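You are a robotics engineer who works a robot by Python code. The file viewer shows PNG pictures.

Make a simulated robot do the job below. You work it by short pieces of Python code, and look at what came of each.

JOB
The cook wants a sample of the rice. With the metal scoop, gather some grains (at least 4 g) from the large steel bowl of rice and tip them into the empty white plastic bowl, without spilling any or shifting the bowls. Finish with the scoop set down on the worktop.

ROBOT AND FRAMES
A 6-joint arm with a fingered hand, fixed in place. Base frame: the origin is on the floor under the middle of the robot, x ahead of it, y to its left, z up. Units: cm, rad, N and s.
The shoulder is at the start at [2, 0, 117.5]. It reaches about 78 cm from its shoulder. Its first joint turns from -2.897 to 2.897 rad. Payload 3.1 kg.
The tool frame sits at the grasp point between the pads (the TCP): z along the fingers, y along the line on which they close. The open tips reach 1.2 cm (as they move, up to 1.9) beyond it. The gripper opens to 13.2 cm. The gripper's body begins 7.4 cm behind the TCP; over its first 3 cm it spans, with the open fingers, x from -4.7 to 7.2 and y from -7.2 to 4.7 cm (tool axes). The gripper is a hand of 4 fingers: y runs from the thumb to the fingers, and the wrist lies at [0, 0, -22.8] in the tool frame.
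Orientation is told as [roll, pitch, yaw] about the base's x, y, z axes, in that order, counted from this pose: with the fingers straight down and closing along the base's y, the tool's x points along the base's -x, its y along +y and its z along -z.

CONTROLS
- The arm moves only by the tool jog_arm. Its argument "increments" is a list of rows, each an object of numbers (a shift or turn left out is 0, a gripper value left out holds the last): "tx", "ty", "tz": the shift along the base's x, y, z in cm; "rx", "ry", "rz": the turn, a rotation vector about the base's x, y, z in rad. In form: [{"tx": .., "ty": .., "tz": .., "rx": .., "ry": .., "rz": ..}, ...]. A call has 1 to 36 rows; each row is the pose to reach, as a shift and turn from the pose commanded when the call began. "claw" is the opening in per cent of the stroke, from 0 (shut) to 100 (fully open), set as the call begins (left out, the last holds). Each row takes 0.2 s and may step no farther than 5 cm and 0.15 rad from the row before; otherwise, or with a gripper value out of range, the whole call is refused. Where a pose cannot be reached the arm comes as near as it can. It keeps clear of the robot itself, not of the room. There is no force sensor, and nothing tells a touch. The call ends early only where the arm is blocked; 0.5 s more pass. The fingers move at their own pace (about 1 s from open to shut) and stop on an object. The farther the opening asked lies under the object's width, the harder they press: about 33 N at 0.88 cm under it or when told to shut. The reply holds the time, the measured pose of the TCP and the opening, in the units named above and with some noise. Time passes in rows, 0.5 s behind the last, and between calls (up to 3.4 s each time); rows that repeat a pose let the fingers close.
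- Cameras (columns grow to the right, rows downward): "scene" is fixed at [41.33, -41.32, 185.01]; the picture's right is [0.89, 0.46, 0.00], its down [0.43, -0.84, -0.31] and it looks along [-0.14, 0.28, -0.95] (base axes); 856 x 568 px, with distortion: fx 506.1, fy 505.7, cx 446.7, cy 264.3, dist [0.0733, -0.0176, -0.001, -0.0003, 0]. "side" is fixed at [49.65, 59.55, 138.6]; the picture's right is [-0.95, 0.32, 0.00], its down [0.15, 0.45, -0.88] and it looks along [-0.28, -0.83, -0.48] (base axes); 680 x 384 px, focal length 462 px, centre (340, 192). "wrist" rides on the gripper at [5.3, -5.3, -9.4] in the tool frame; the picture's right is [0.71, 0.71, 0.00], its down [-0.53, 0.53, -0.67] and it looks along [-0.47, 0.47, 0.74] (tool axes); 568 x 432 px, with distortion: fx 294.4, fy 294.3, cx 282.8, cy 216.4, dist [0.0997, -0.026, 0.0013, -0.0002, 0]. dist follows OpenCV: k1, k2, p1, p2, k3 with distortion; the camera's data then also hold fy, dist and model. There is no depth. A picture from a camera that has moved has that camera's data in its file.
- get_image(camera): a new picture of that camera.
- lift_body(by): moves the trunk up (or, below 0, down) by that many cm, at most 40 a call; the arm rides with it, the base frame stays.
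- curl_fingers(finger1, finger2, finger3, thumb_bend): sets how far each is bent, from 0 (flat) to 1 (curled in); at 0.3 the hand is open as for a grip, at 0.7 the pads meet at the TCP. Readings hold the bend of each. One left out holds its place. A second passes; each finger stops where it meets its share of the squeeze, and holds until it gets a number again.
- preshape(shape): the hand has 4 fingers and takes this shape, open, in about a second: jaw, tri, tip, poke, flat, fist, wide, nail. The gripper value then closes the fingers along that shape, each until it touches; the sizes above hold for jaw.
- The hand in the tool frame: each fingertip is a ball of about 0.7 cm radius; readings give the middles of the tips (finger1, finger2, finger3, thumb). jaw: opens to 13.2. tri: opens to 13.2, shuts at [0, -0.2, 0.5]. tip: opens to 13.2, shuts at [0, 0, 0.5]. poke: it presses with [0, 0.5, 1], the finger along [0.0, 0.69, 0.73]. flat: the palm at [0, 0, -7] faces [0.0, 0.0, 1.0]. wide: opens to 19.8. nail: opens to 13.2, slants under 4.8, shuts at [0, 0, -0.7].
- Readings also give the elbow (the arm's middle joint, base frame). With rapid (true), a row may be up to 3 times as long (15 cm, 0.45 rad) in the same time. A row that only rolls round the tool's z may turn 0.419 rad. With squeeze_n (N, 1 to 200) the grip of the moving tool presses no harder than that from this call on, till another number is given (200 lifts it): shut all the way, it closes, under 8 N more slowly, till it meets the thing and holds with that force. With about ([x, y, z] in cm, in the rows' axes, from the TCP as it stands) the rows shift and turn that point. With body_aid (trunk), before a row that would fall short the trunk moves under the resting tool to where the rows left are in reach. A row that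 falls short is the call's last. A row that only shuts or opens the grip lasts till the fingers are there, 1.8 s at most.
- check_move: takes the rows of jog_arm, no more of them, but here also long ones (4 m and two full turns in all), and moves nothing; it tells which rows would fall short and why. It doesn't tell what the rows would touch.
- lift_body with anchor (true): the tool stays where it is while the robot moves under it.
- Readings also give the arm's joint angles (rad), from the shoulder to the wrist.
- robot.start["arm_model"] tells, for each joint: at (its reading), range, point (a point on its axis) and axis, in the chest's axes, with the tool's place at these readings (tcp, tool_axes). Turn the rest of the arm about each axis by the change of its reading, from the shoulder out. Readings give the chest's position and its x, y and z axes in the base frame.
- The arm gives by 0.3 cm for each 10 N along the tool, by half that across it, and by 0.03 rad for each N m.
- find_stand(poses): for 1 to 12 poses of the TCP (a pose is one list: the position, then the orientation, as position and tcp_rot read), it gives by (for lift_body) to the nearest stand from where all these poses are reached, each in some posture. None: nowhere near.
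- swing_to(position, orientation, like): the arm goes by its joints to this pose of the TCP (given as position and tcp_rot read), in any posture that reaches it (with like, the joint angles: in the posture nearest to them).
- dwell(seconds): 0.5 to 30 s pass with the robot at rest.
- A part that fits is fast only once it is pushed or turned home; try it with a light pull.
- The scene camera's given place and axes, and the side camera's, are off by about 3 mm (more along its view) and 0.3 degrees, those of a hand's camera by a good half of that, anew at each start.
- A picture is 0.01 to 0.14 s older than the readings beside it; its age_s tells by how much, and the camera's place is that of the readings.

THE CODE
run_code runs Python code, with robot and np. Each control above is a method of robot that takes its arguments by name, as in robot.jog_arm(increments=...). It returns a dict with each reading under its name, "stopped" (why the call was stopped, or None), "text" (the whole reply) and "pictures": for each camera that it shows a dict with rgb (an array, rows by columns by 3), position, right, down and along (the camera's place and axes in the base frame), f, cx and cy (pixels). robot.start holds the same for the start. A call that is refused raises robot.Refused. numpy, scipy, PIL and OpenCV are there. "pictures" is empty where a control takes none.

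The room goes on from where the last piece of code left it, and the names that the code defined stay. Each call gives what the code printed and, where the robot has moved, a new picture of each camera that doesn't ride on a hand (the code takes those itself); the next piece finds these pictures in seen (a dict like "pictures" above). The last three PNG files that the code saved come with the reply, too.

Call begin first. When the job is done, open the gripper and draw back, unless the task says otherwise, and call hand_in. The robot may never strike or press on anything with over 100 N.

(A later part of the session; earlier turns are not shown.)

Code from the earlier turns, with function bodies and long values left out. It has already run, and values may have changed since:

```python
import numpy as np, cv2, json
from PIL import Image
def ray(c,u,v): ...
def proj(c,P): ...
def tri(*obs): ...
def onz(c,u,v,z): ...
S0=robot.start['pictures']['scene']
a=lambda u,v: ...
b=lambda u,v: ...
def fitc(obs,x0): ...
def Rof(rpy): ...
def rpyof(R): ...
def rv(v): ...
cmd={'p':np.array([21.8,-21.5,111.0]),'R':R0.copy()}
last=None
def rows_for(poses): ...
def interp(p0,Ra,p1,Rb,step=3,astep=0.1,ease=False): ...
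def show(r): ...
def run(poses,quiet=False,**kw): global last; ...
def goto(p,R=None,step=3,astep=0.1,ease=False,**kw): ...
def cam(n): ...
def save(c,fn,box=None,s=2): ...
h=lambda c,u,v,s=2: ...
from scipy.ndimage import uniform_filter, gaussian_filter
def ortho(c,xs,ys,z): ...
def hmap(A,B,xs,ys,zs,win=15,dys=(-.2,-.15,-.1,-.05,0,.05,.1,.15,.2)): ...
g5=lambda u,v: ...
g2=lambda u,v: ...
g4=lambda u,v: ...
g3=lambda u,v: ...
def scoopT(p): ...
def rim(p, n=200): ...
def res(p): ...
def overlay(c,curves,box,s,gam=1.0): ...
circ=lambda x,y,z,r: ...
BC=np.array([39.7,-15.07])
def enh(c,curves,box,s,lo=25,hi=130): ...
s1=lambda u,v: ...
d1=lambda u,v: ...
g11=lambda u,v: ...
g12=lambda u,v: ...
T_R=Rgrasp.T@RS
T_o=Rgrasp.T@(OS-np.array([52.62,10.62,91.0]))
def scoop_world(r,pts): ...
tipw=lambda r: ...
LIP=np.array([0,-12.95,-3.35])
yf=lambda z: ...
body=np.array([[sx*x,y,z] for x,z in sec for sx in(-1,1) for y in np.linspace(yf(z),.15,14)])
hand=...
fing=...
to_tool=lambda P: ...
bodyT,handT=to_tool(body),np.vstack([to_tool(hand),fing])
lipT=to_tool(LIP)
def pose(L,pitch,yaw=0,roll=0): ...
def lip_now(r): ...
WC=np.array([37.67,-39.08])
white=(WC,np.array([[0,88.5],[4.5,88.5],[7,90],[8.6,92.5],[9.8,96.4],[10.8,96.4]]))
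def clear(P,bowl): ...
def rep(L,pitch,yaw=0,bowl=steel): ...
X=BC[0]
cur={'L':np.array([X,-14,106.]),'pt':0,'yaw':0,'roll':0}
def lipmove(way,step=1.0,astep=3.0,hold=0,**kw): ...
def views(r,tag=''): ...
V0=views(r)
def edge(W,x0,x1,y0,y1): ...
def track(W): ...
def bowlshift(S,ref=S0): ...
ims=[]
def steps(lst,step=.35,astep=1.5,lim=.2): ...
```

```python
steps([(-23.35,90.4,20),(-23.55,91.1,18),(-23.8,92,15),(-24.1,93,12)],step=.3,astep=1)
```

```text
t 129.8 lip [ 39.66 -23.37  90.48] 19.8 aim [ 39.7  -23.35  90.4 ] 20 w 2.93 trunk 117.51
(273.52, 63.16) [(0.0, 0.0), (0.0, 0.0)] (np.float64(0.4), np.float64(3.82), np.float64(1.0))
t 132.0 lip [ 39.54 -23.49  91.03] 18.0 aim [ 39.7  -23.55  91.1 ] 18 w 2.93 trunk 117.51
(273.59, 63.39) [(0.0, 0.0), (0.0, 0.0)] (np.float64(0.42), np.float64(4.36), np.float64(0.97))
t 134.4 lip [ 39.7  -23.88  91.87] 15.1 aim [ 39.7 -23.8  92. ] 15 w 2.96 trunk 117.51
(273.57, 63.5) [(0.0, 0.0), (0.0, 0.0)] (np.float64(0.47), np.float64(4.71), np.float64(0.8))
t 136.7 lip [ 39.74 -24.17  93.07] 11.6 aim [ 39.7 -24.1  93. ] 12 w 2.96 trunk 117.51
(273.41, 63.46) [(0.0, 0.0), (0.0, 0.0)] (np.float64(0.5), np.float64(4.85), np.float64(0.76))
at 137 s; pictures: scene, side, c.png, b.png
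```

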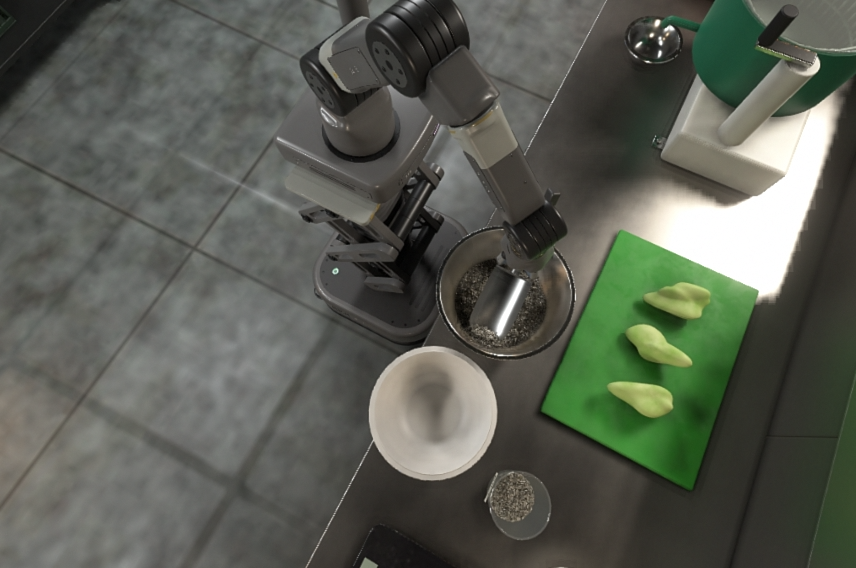

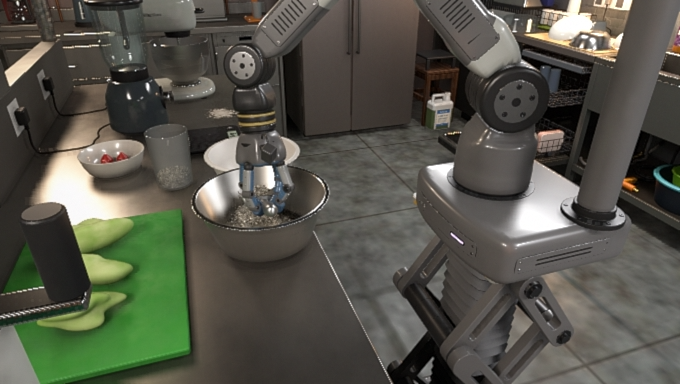

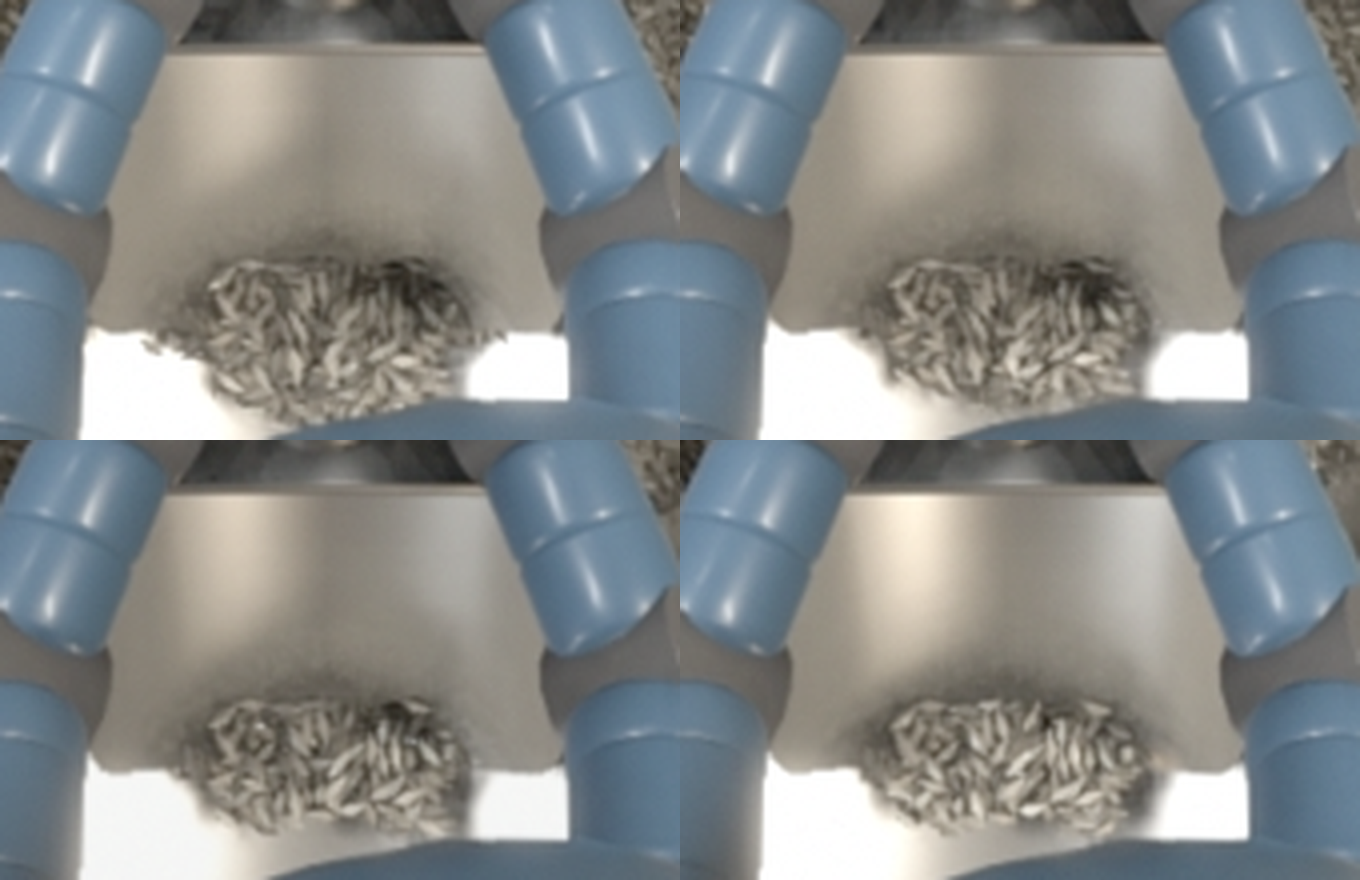

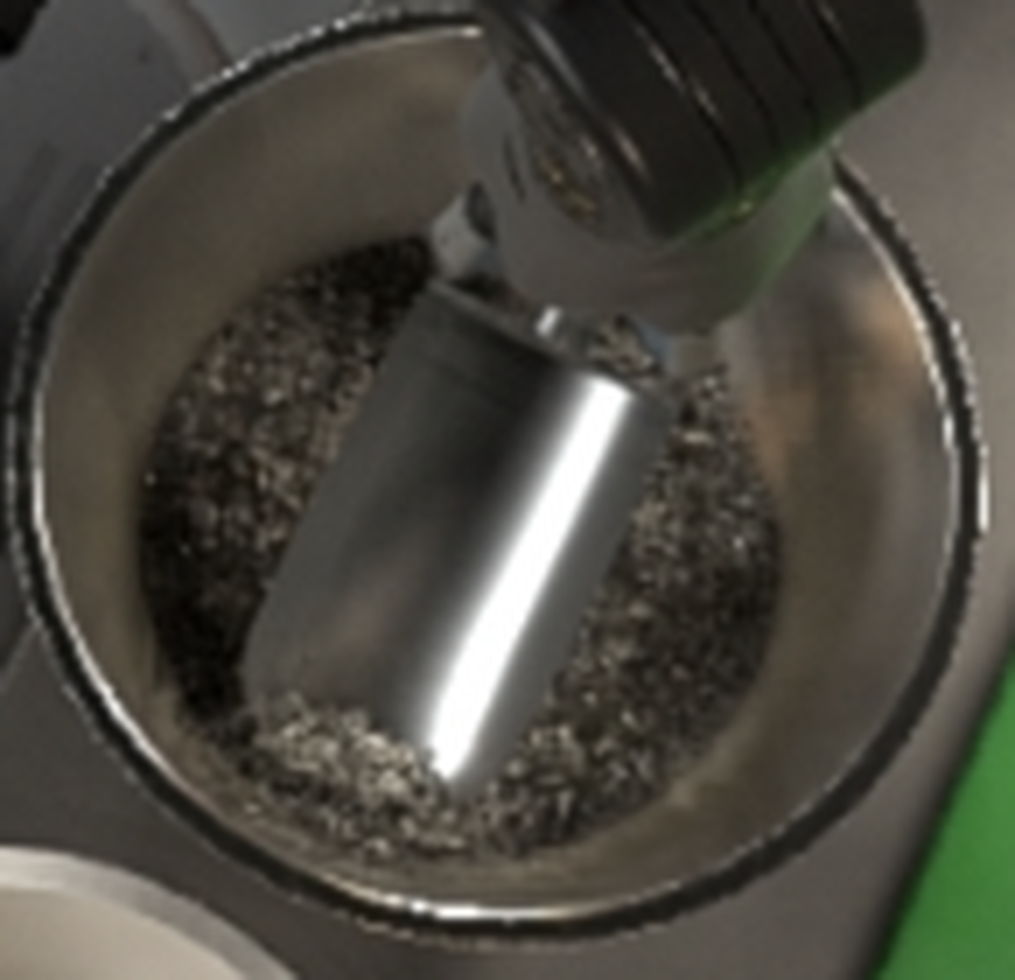

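```python
for y,z,pt in [(-24.45,94.2,8.5),(-24.8,95.5,4.7),(-25.1,96.8,1),(-24.5,98,-1.5),(-23,100,-5),(-21,105,-18),(-20,108,-28)]: print(y,z,pt,rep([X,y,z],pt))
lipmove([([X,y,z],pt) for y,z,pt in [(-24.45,94.2,8.5),(-24.8,95.5,4.7),(-25.1,96.8,1)]],step=.35,astep=1)
Wa=cam('wrist')
lipmove([([X,y,z],pt) for y,z,pt in [(-24.5,98,-1.5),(-23,100,-5)]],step=.4,astep=1)
Wb=cam('wrist')
lipmove([([X,y,z],pt) for y,z,pt in [(-21,105,-18)]],step=.6,astep=2)
Wc=cam('wrist')
lipmove([([X,y,z],pt) for y,z,pt in [(-20,108,-28)]],step=.6,astep=2,hold=3)
Wd=cam('wrist')
ims=[overlay(W,[],(200,260,370,370),4,.8) for W in (Wa,Wb,Wc,Wd)]
Image.fromarray(np.vstack([np.hstack(ims[:2]),np.hstack(ims[2:])])).save('c.png')
S=cam('scene');print(bowlshift(S));save(S,'b.png',(435,225,580,365),7)
```

```text
-24.45 94.2 8.5 (np.float64(0.55), np.float64(5.01), np.float64(0.76))
-24.8 95.5 4.7 (np.float64(0.62), np.float64(5.19), np.float64(0.72))
-25.1 96.8 1 (np.float64(0.74), np.float64(5.39), np.float64(0.7))
-24.5 98 -1.5 (np.float64(1.68), np.float64(6.25), np.float64(0.82))
-23 100 -5 (np.float64(3.75), np.float64(5.78), np.float64(1.55))
-21 105 -18 (np.float64(8.59), np.float64(5.44), np.float64(2.33))
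-20 108 -28 (np.float64(11.62), np.float64(5.85), np.float64(2.04))
t 139.7 lip [ 39.72 -25.06  96.75] 1.1 aim [ 39.7 -25.1  96.8] 1 w 2.96 trunk 117.51
t 142.7 lip [ 39.69 -22.97 100.09] -5.1 aim [ 39.7 -23.  100. ] -5 w 2.96 trunk 117.37
t 145.2 lip [ 39.55 -20.88 105.05] -18.1 aim [ 39.7 -21.  105. ] -18 w 2.96 trunk 117.37
t 148.5 lip [ 39.66 -20.12 107.96] -28.0 aim [ 39.7 -20.  108. ] -28 w 2.96 trunk 117.37
[(0.0, 0.0), (0.0, 0.0)]
at 149 s; pictures: scene, side, c.png, b.png
```

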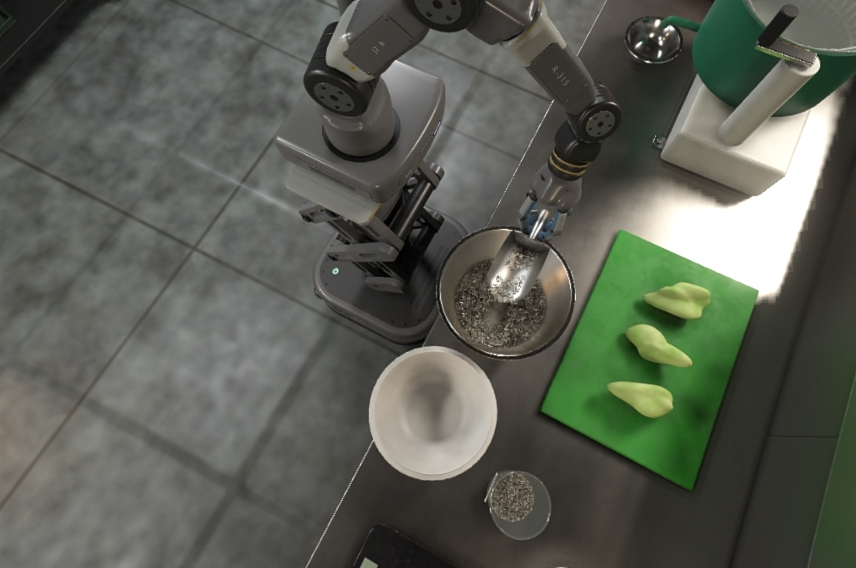

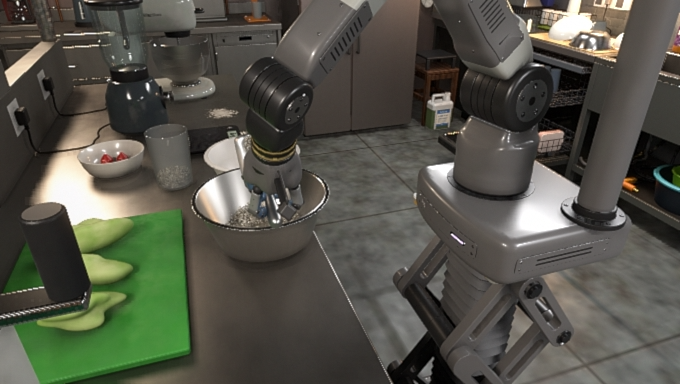

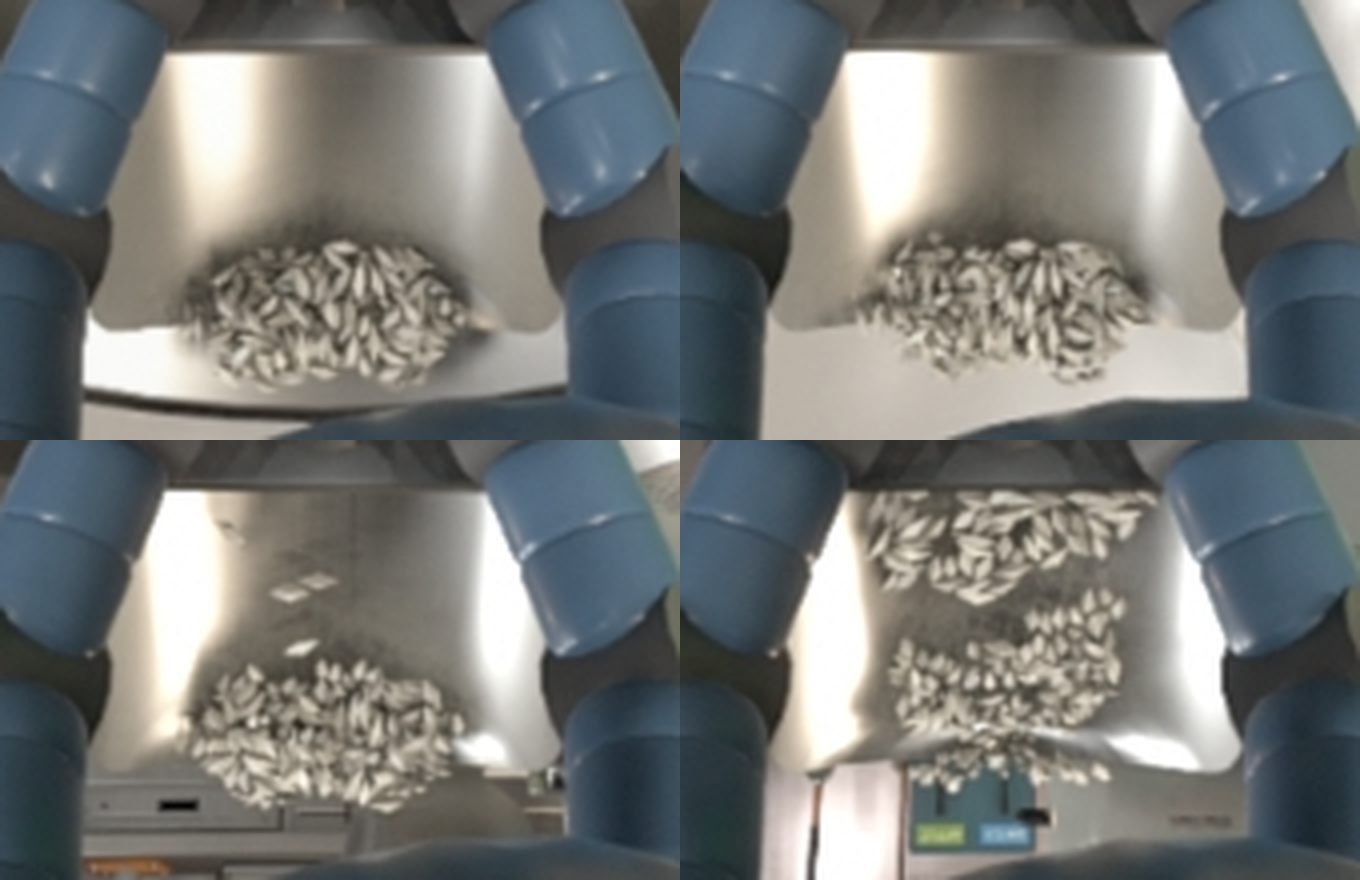

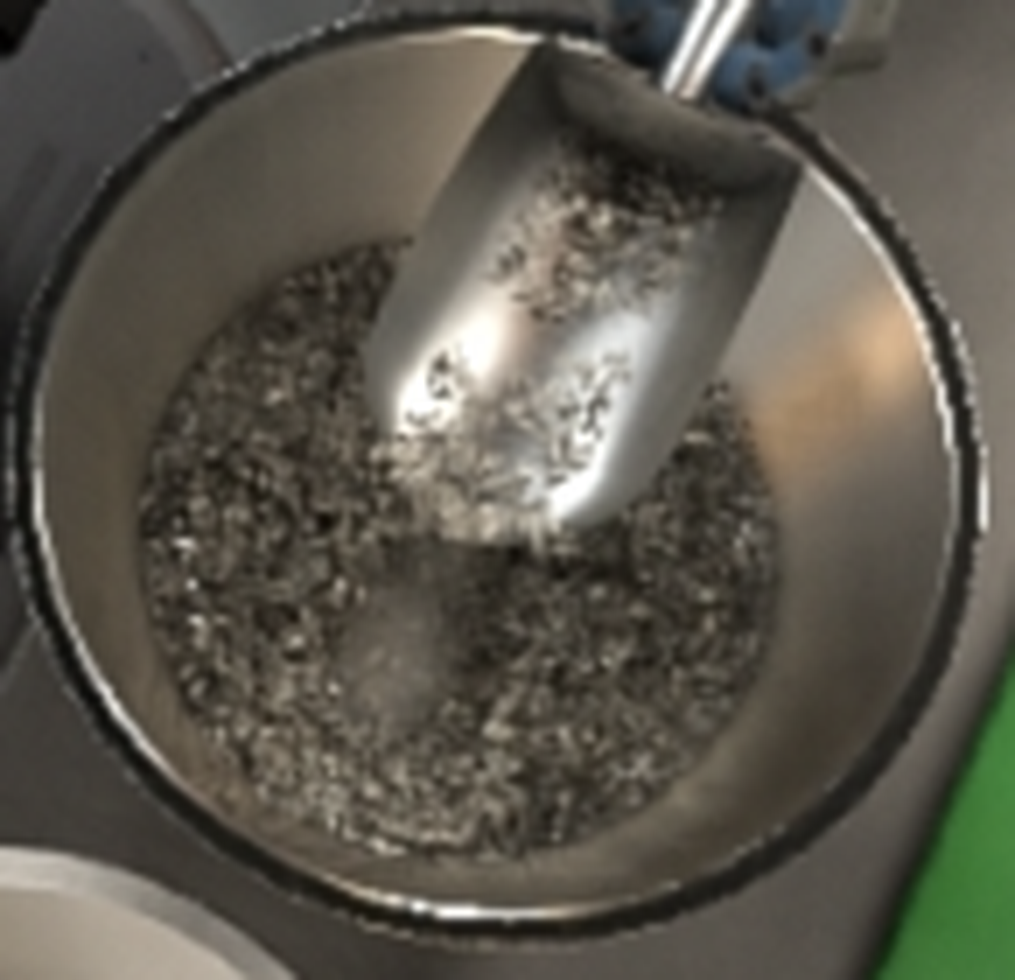

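```python
print(rep([X,-18,111.5],-38))
lipmove([([X,-18,111.5],-38)],step=.6,astep=2,hold=6)
Wa=cam('wrist');S=cam('scene')
save(Wa,'c.png',(200,260,370,370),6);save(S,'b.png',(455,215,580,325),8);print(last['joint angles'])
```

```text
(np.float64(14.04), np.float64(6.46), np.float64(2.57))
t 152.0 lip [ 39.66 -17.85 111.53] -38.1 aim [ 39.7 -18.  111.5] -38 w 2.96 trunk 117.37
[-0.29, 0.593, 0.0, 1.777, -0.717, 1.115, 1.515]
at 152 s; pictures: scene, side, c.png, b.png
```

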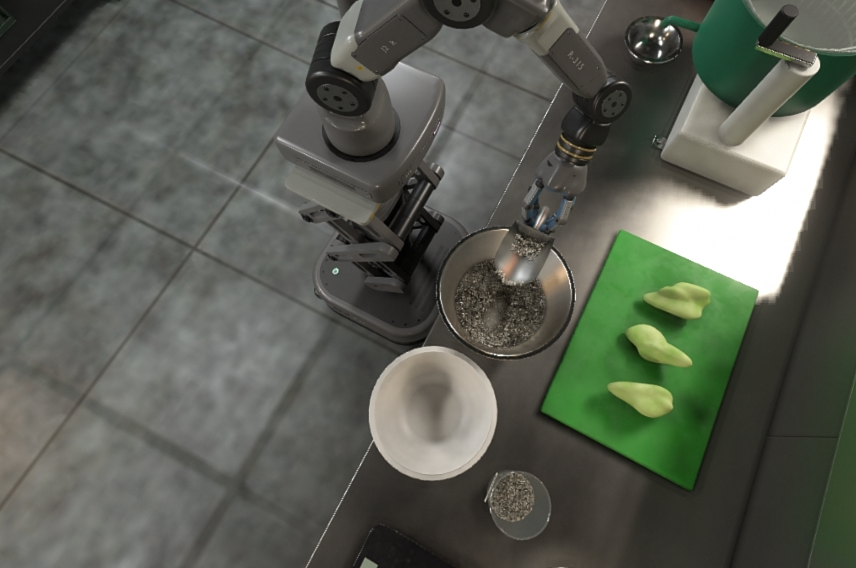

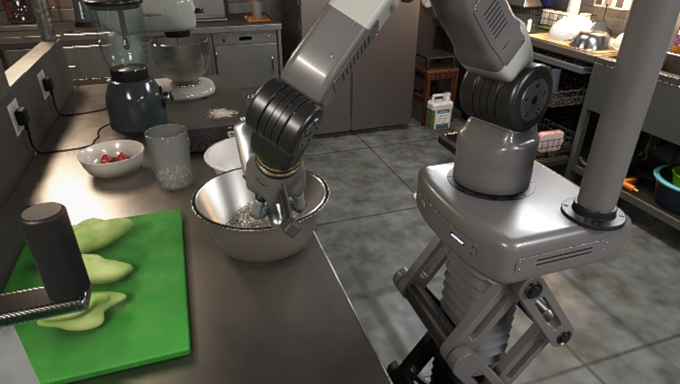

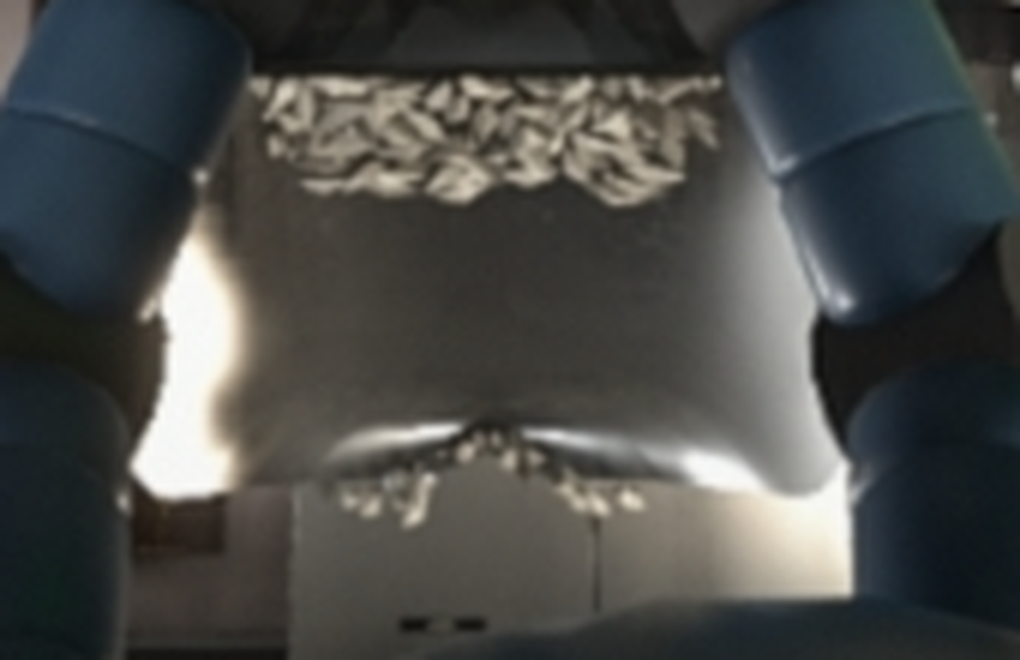

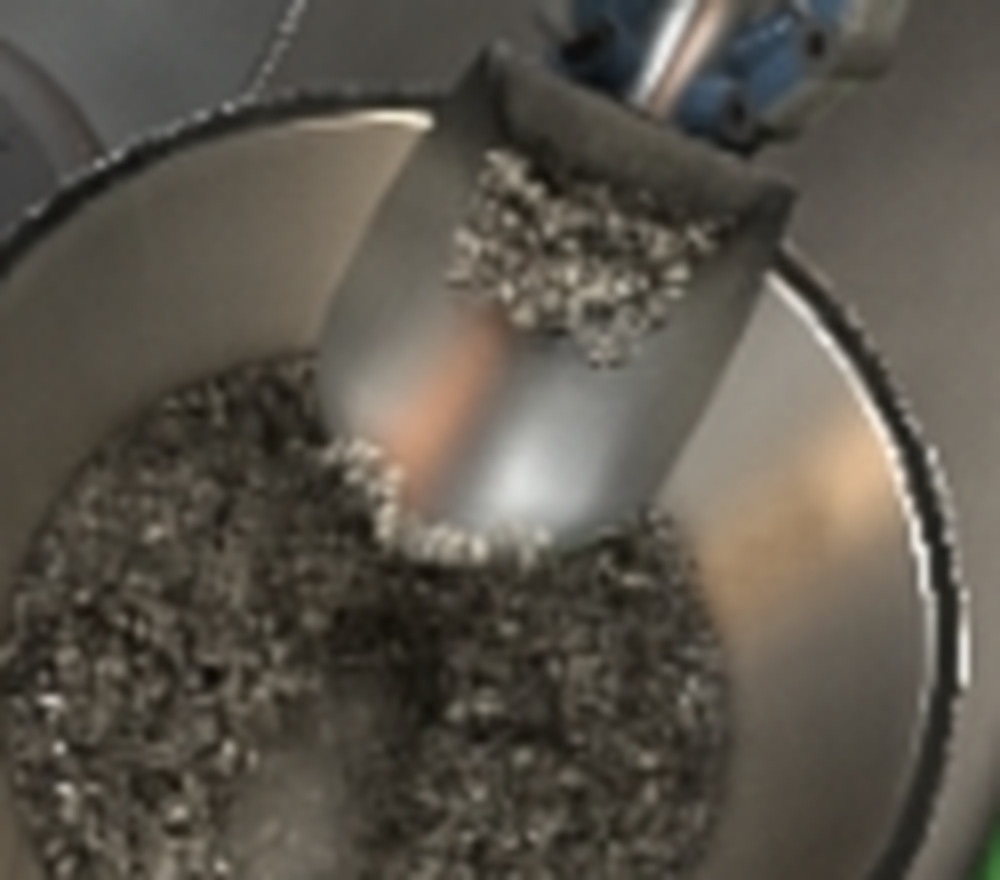

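```python
PL=np.array([36.2,-37.6])
toW=[([X,-21,107.5],-20,0),([*PL,107.5],-20,-15),([*PL,101.5],0,-30),([*PL,97],14,-40),([*PL,94.5],25,-40),([*PL,93],32,-40),([*PL,92.3],40,-40),([*PL,92.3],48,-42)]
for L,pt,yw in toW:
    p,R=pose(L,pt,yw);print(L,pt,yw,np.array(rep(L,pt,yw)),np.array(rep(L,pt,yw,white)),'wrist dist',np.linalg.norm(p-22.8*R[:,2]-[2,0,117.5]).round(1))
print(robot.check_move(increments=rows_for([pose(*w_) for w_ in toW]))['text'])
```

```text
[np.float64(39.7), -21, 107.5] -20 0 [10.67  6.82  3.99] [13.34 15.31 22.09] wrist dist 38.9
[np.float64(36.2), np.float64(-37.6), 107.5] -20 -15 [10.26  4.81  6.12] [10.77  7.14  9.05] wrist dist 43.8
[np.float64(36.2), np.float64(-37.6), 101.5] 0 -30 [6.94 3.2  4.92] [6.93 5.1  7.68] wrist dist 49.6
[np.float64(36.2), np.float64(-37.6), 97] 14 -40 [5.53 2.14 4.  ] [4.7  2.85 5.99] wrist dist 51.4
[np.float64(36.2), np.float64(-37.6), 94.5] 25 -40 [5.85 2.15 4.02] [4.   2.24 5.49] wrist dist 51.1
[np.float64(36.2), np.float64(-37.6), 93] 32 -40 [6.39 2.29 4.15] [3.91 2.11 5.24] wrist dist 51.3
[np.float64(36.2), np.float64(-37.6), 92.3] 40 -40 [6.96 3.25 5.17] [3.8  2.88 5.9 ] wrist dist 51.8
[np.float64(36.2), np.float64(-37.6), 92.3] 48 -42 [7.4  4.72 6.82] [3.8  4.19 7.29] wrist dist 52.5
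every row is in reach
fingertips at the last pose, as now bent (base frame): [[44.3, -30.8, 107.7], [43.0, -32.0, 105.9], [41.4, -30.5, 105.9], [42.3, -29.2, 107.7]]
at 152 s; pictures: scene, side
```

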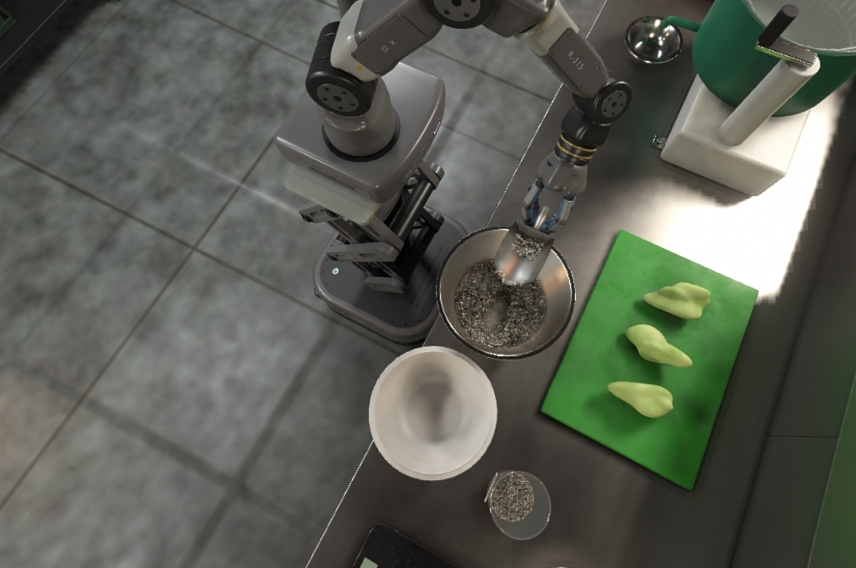

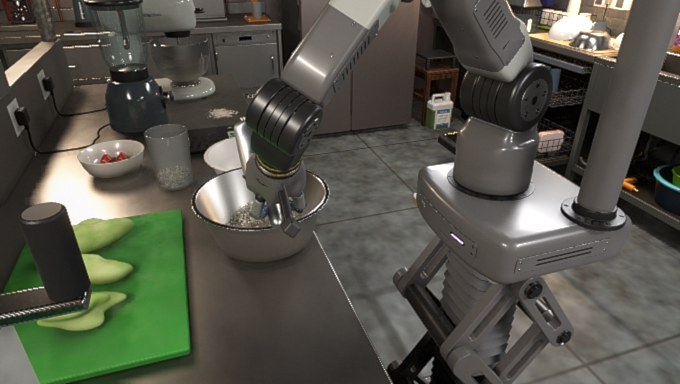

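```python
lipmove([([X,-20,105.5],-20,0)],step=.7,astep=2,hold=2)
Wa=cam('wrist')
lipmove([([*PL,105.5],-20,-15)],step=.8,astep=2)
Wb=cam('wrist')
lipmove(toW[2:4],step=.7,astep=2.5)
Wc=cam('wrist')
ims=[overlay(W,[],(200,260,370,370),4,.8) for W in (Wa,Wb,Wc,Wc)]
Image.fromarray(np.vstack([np.hstack(ims[:2]),np.hstack(ims[2:])])).save('c.png')
```

```text
t 155.0 lip [ 39.64 -19.98 105.59] -20.0 aim [ 39.7 -20.  105.5] -20 w 2.96 trunk 117.37
t 160.1 lip [ 36.1  -37.66 105.52] -19.9 aim [ 36.2 -37.6 105.5] -20 w 2.96 trunk 117.37
t 164.5 lip [ 36.3  -37.63  97.03] 13.8 aim [ 36.2 -37.6  97. ] 14 w 2.99 trunk 117.43
at 165 s; pictures: scene, side, c.png
```

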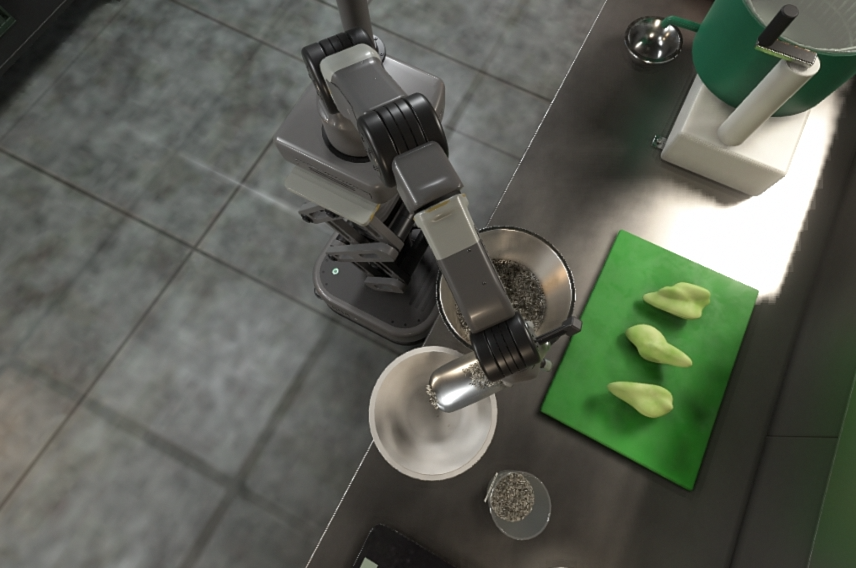

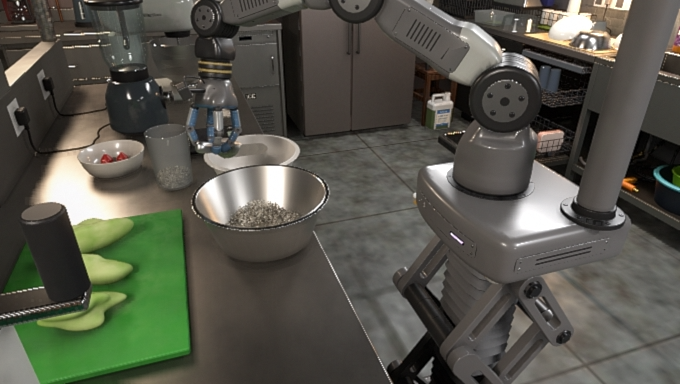

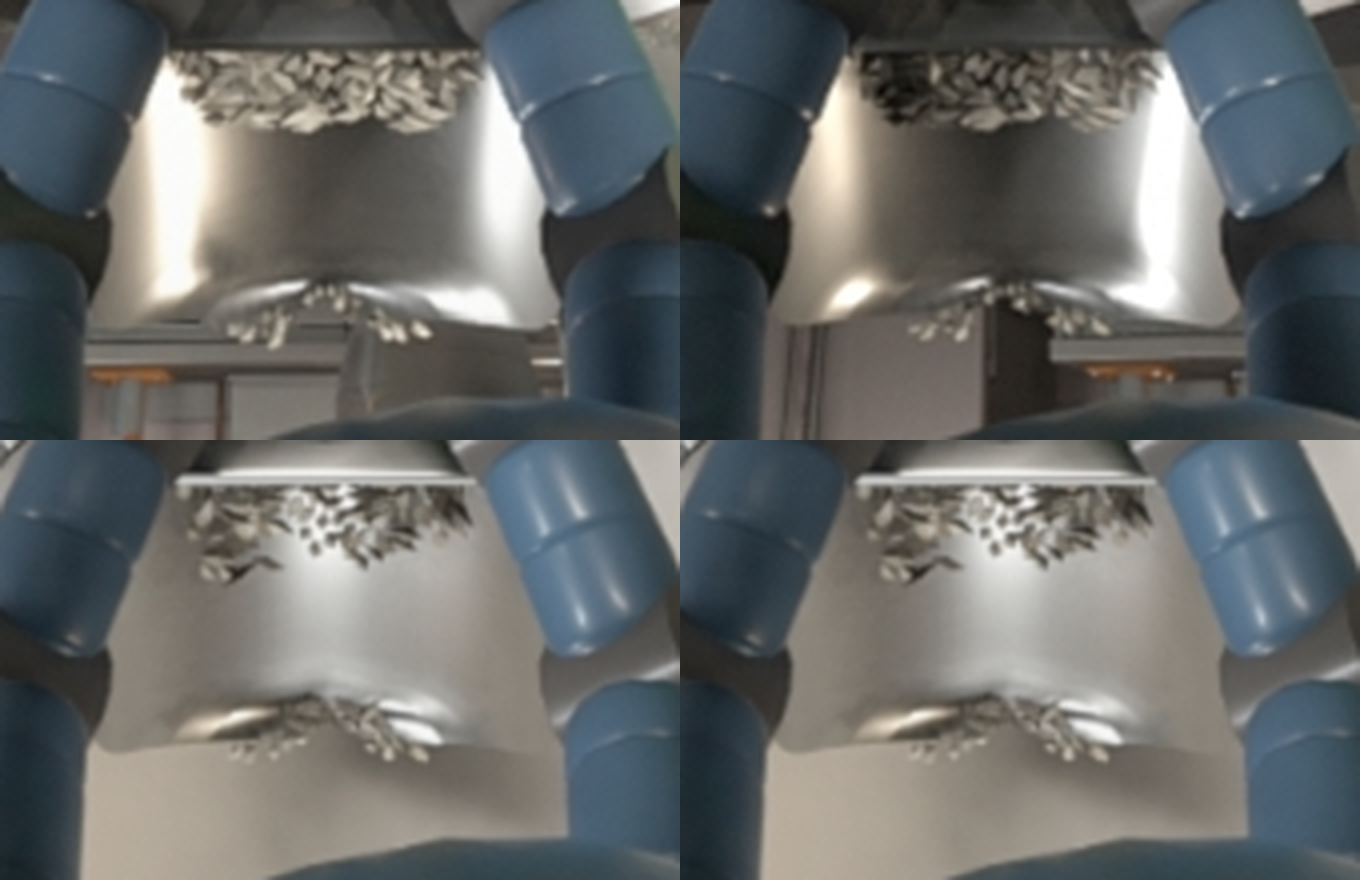

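```python
Wn=cam('wrist');print(last['fingertips'],last['bend'],bowlshift(cam('scene')))
ims=[overlay(W,[],(190,40,380,370),2.6,.8) for W in (V0[0],Wb,Wn)]
A=np.hstack(ims)
for y in (63.5,271.3,346): A[int((y-40+.5)*2.6),::3]=(255,0,0)
Image.fromarray(A).save('a.png')
save(cam('side'),'b.png',(170,80,330,220),7)
```

```text
[[1.91, -0.01, 0.39], [0.03, 1.55, 0.28], [-1.52, -0.04, 0.23], [0.02, -1.82, 0.27]] [0.63, 0.66, 0.66, 0.61] [(0.05, -0.05), (0.0, 0.0)]
at 165 s; pictures: a.png, b.png
```

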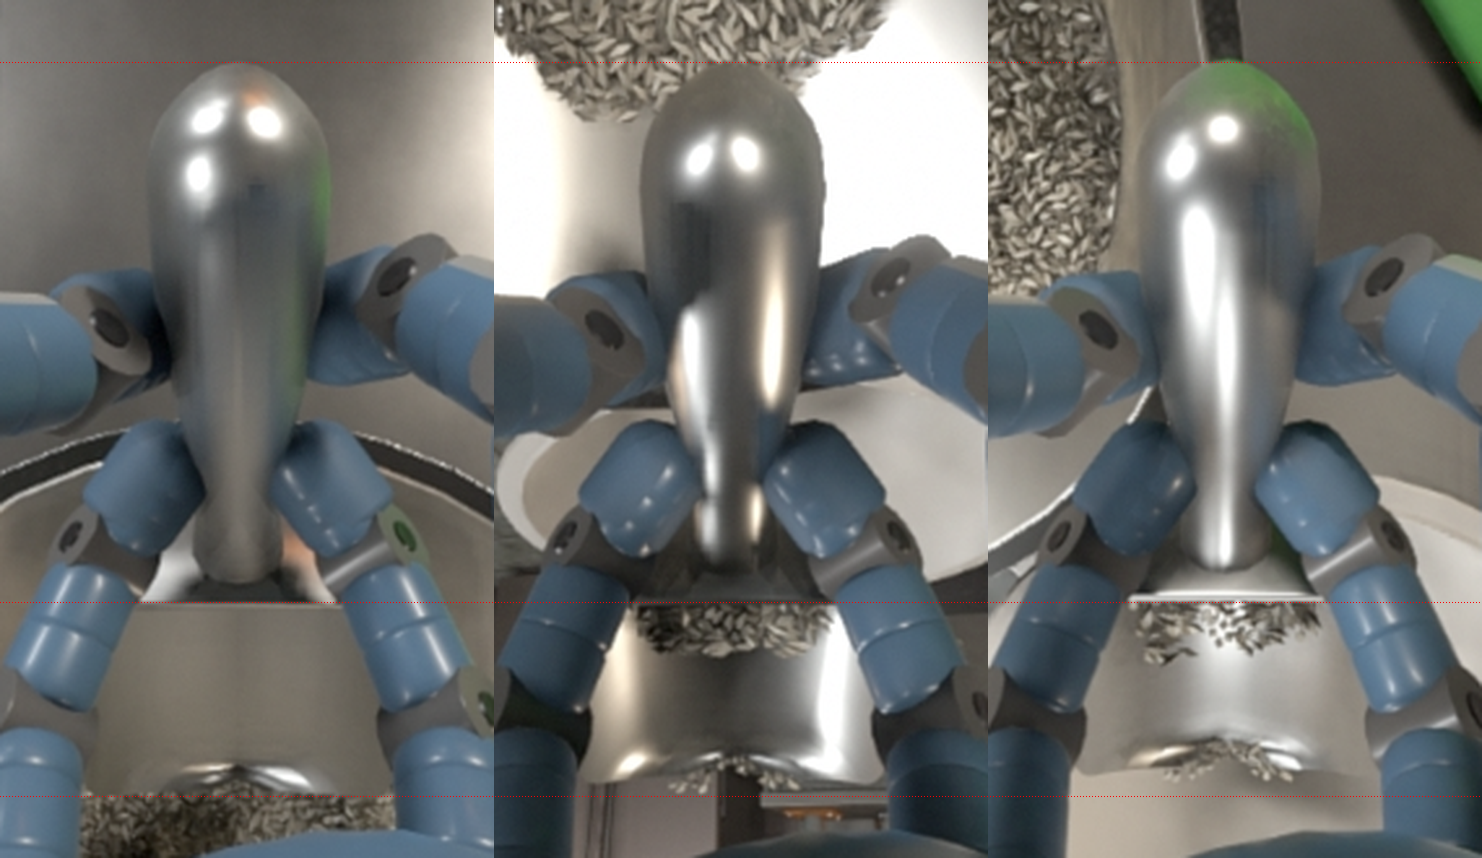

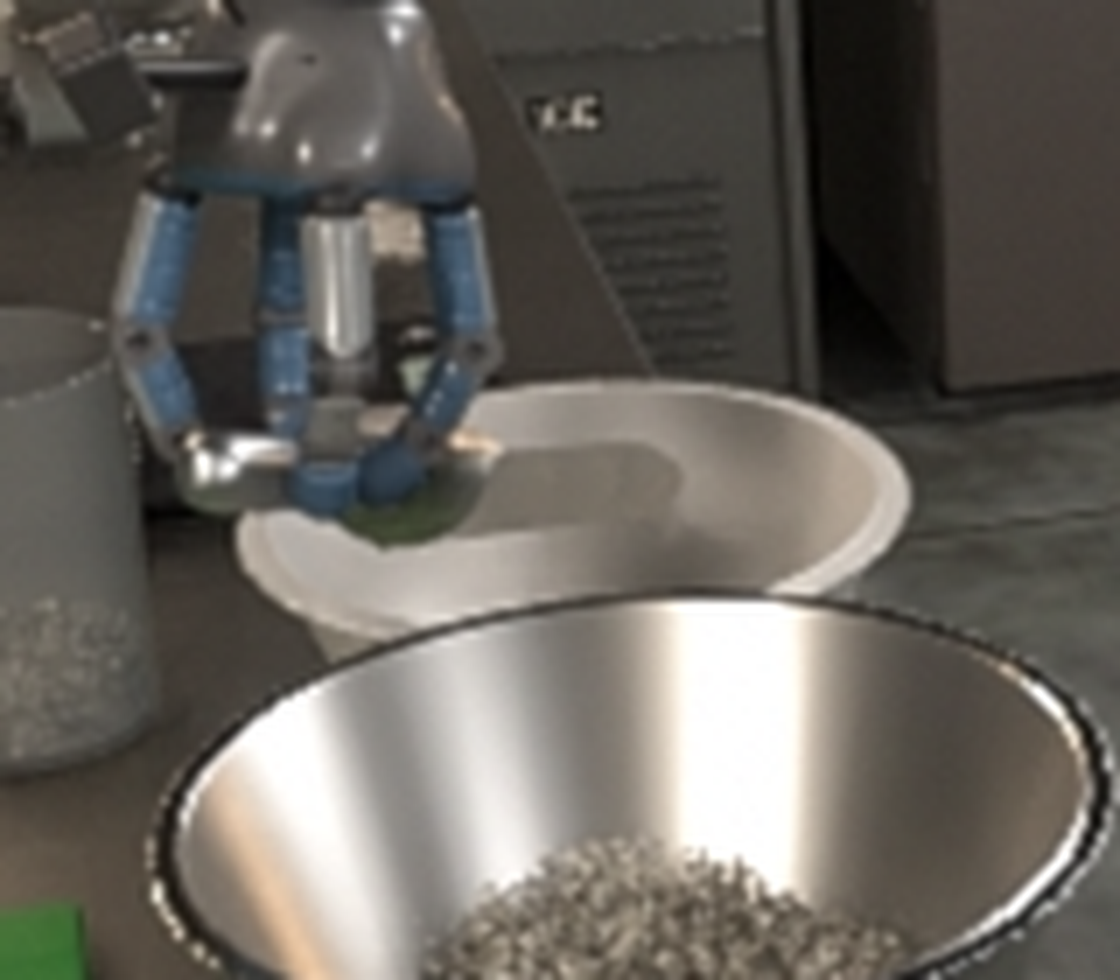

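```python
T_R0,T_o0=T_R.copy(),T_o.copy()
def set_droop(deg):
    global T_R,T_o,bodyT,handT,lipT
    Q=rv(T_R0[:,0]*np.radians(deg));piv=T_R0@np.array([0,1.0,0])
    T_R=Q@T_R0;T_o=piv+Q@(T_o0-piv)
    bodyT,handT=to_tool(body),np.vstack([to_tool(hand),fing]);lipT=to_tool(LIP)
def sync():
    e=cmd['R']@T_R[:,1];cur['L']=cmd['p']+cmd['R']@lipT;cur['pt']=float(np.degrees(np.arcsin(e[2])))
set_droop(2.4);sync();print(cur)
lipmove([([*PL,94.5],25,-40),([*PL,93],32,-40)],step=.4,astep=1.2)
Wa=cam('wrist')
lipmove([([*PL,92.3],40,-40)],step=.4,astep=.8,hold=2)
Wb=cam('wrist')
lipmove([([*PL,92.3],50,-42)],step=.4,astep=1.5,hold=3)
Wc=cam('wrist')
ims=[overlay(W,[],(200,260,370,370),4,.8) for W in (Wa,Wb,Wc,Wc)]
Image.fromarray(np.vstack([np.hstack(ims[:2]),np.hstack(ims[2:])])).save('c.png')
```

```text
{'L': array([ 36.40336308, -37.35764132,  96.30206735]), 'pt': 16.39999999999998, 'yaw': -40, 'roll': 0}
t 168.1 lip [ 36.28 -37.59  93.01] 31.9 aim [ 36.2 -37.6  93. ] 32 w 2.99 trunk 117.43
t 171.1 lip [ 36.03 -37.74  92.32] 39.8 aim [ 36.2 -37.6  92.3] 40 w 2.99 trunk 117.43
t 173.6 lip [ 36.3  -37.57  92.29] 50.0 aim [ 36.2 -37.6  92.3] 50 w 2.99 trunk 117.43
at 174 s; pictures: scene, side, c.png
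```

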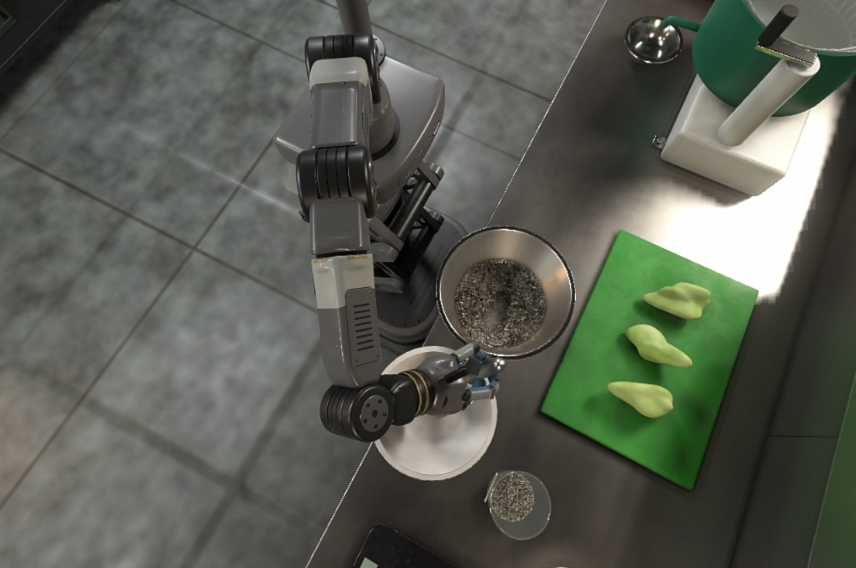

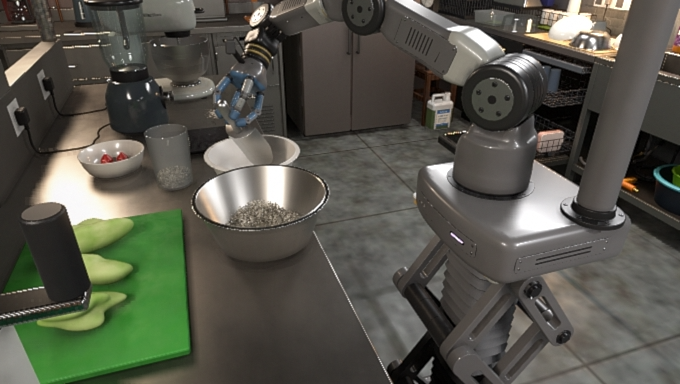

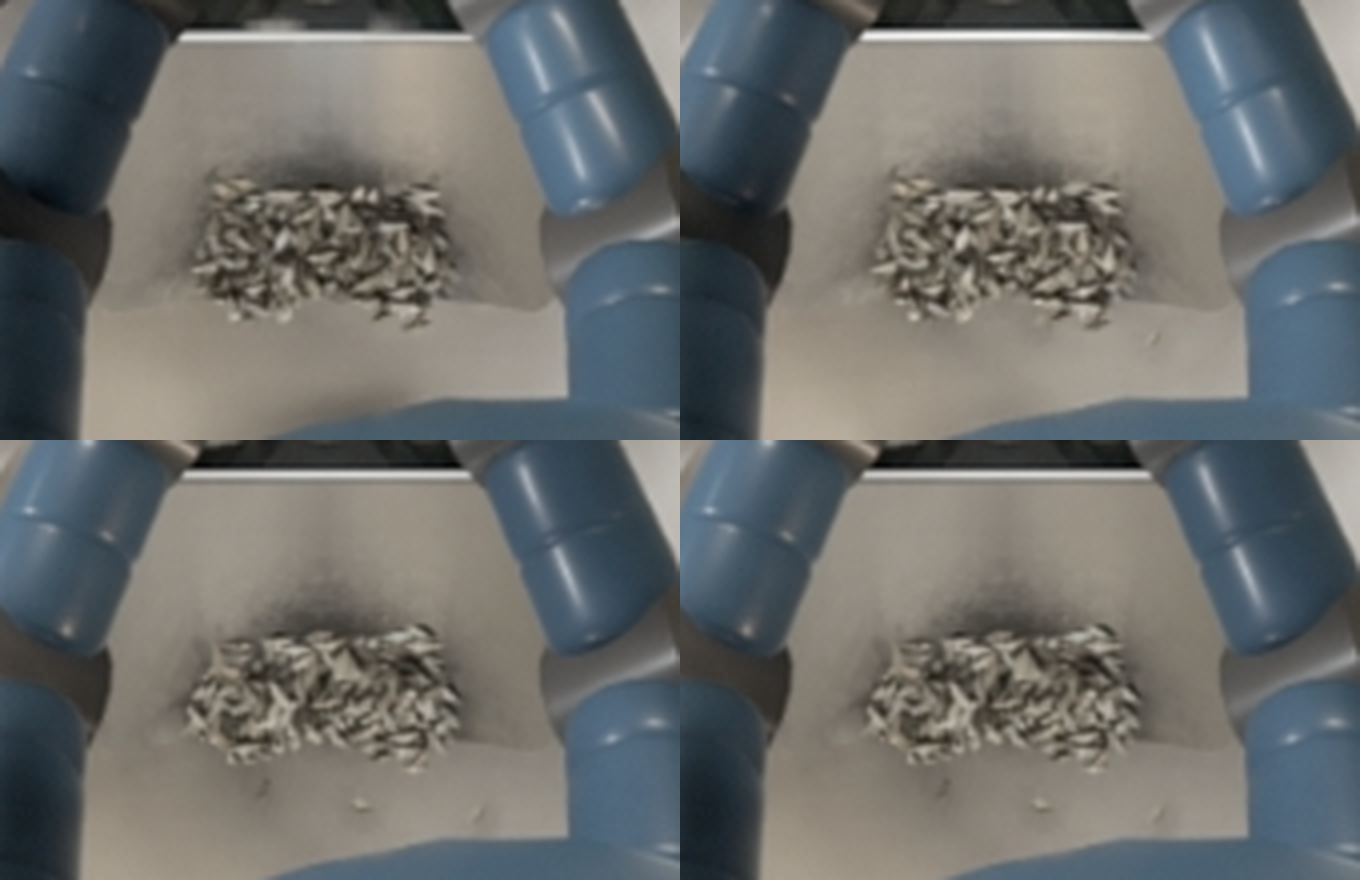

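```python
st=[([*PL,92.3],60,-50),([*PL,92.3],70,-58),([*PL,92.3],80,-62)]
for L,pt,yw in st:
    p,R=pose(L,pt,yw);print(L,pt,yw,np.array(rep(L,pt,yw)),np.array(rep(L,pt,yw,white)),'wrist',(p-22.8*R[:,2]).round(1),np.linalg.norm(p-22.8*R[:,2]-[2,0,117.5]).round(1))
c=robot.check_move(increments=rows_for([pose(*w_) for w_ in st]))['text'];print(c)
ims=[]
if c.startswith('every'):
    for w_ in st[:2]:
        r=lipmove([w_],step=.4,astep=1.5,hold=3);print(r['joint angles']);ims.append(overlay(cam('wrist'),[],(200,250,370,370),5,.8))
    Image.fromarray(np.vstack(ims)).save('c.png')
```

```text
[np.float64(36.2), np.float64(-37.6), 92.3] 60 -50 [7.99 6.73 9.31] [3.75 4.61 9.5 ] wrist [ 26.1 -46.3 120.8] 52.3
[np.float64(36.2), np.float64(-37.6), 92.3] 70 -58 [ 8.4   7.86 11.06] [ 3.59  4.4  11.15] wrist [ 21.  -47.3 118. ] 51.0
[np.float64(36.2), np.float64(-37.6), 92.3] 80 -62 [ 8.88  8.65 12.33] [ 3.45  3.95 10.36] wrist [ 16.7 -48.2 114.5] 50.4
every row is in reach
fingertips at the last pose, as now bent (base frame): [[37.5, -38.6, 110.8], [36.9, -38.7, 108.4], [35.9, -36.8, 108.5], [36.2, -36.3, 110.8]]
t 176.8 lip [ 36.22 -37.63  92.35] 59.8 aim [ 36.2 -37.6  92.3] 60 w 2.99 trunk 117.49
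[1.093, 1.063, 0.0, 0.89, 0.969, 1.536, 0.346]
t 179.6 lip [ 36.02 -37.6   92.34] 69.7 aim [ 36.2 -37.6  92.3] 70 w 2.99 trunk 117.49
[1.19, 1.047, 0.0, 1.026, 1.141, 1.527, 0.255]
at 180 s; pictures: scene, side, c.png
```

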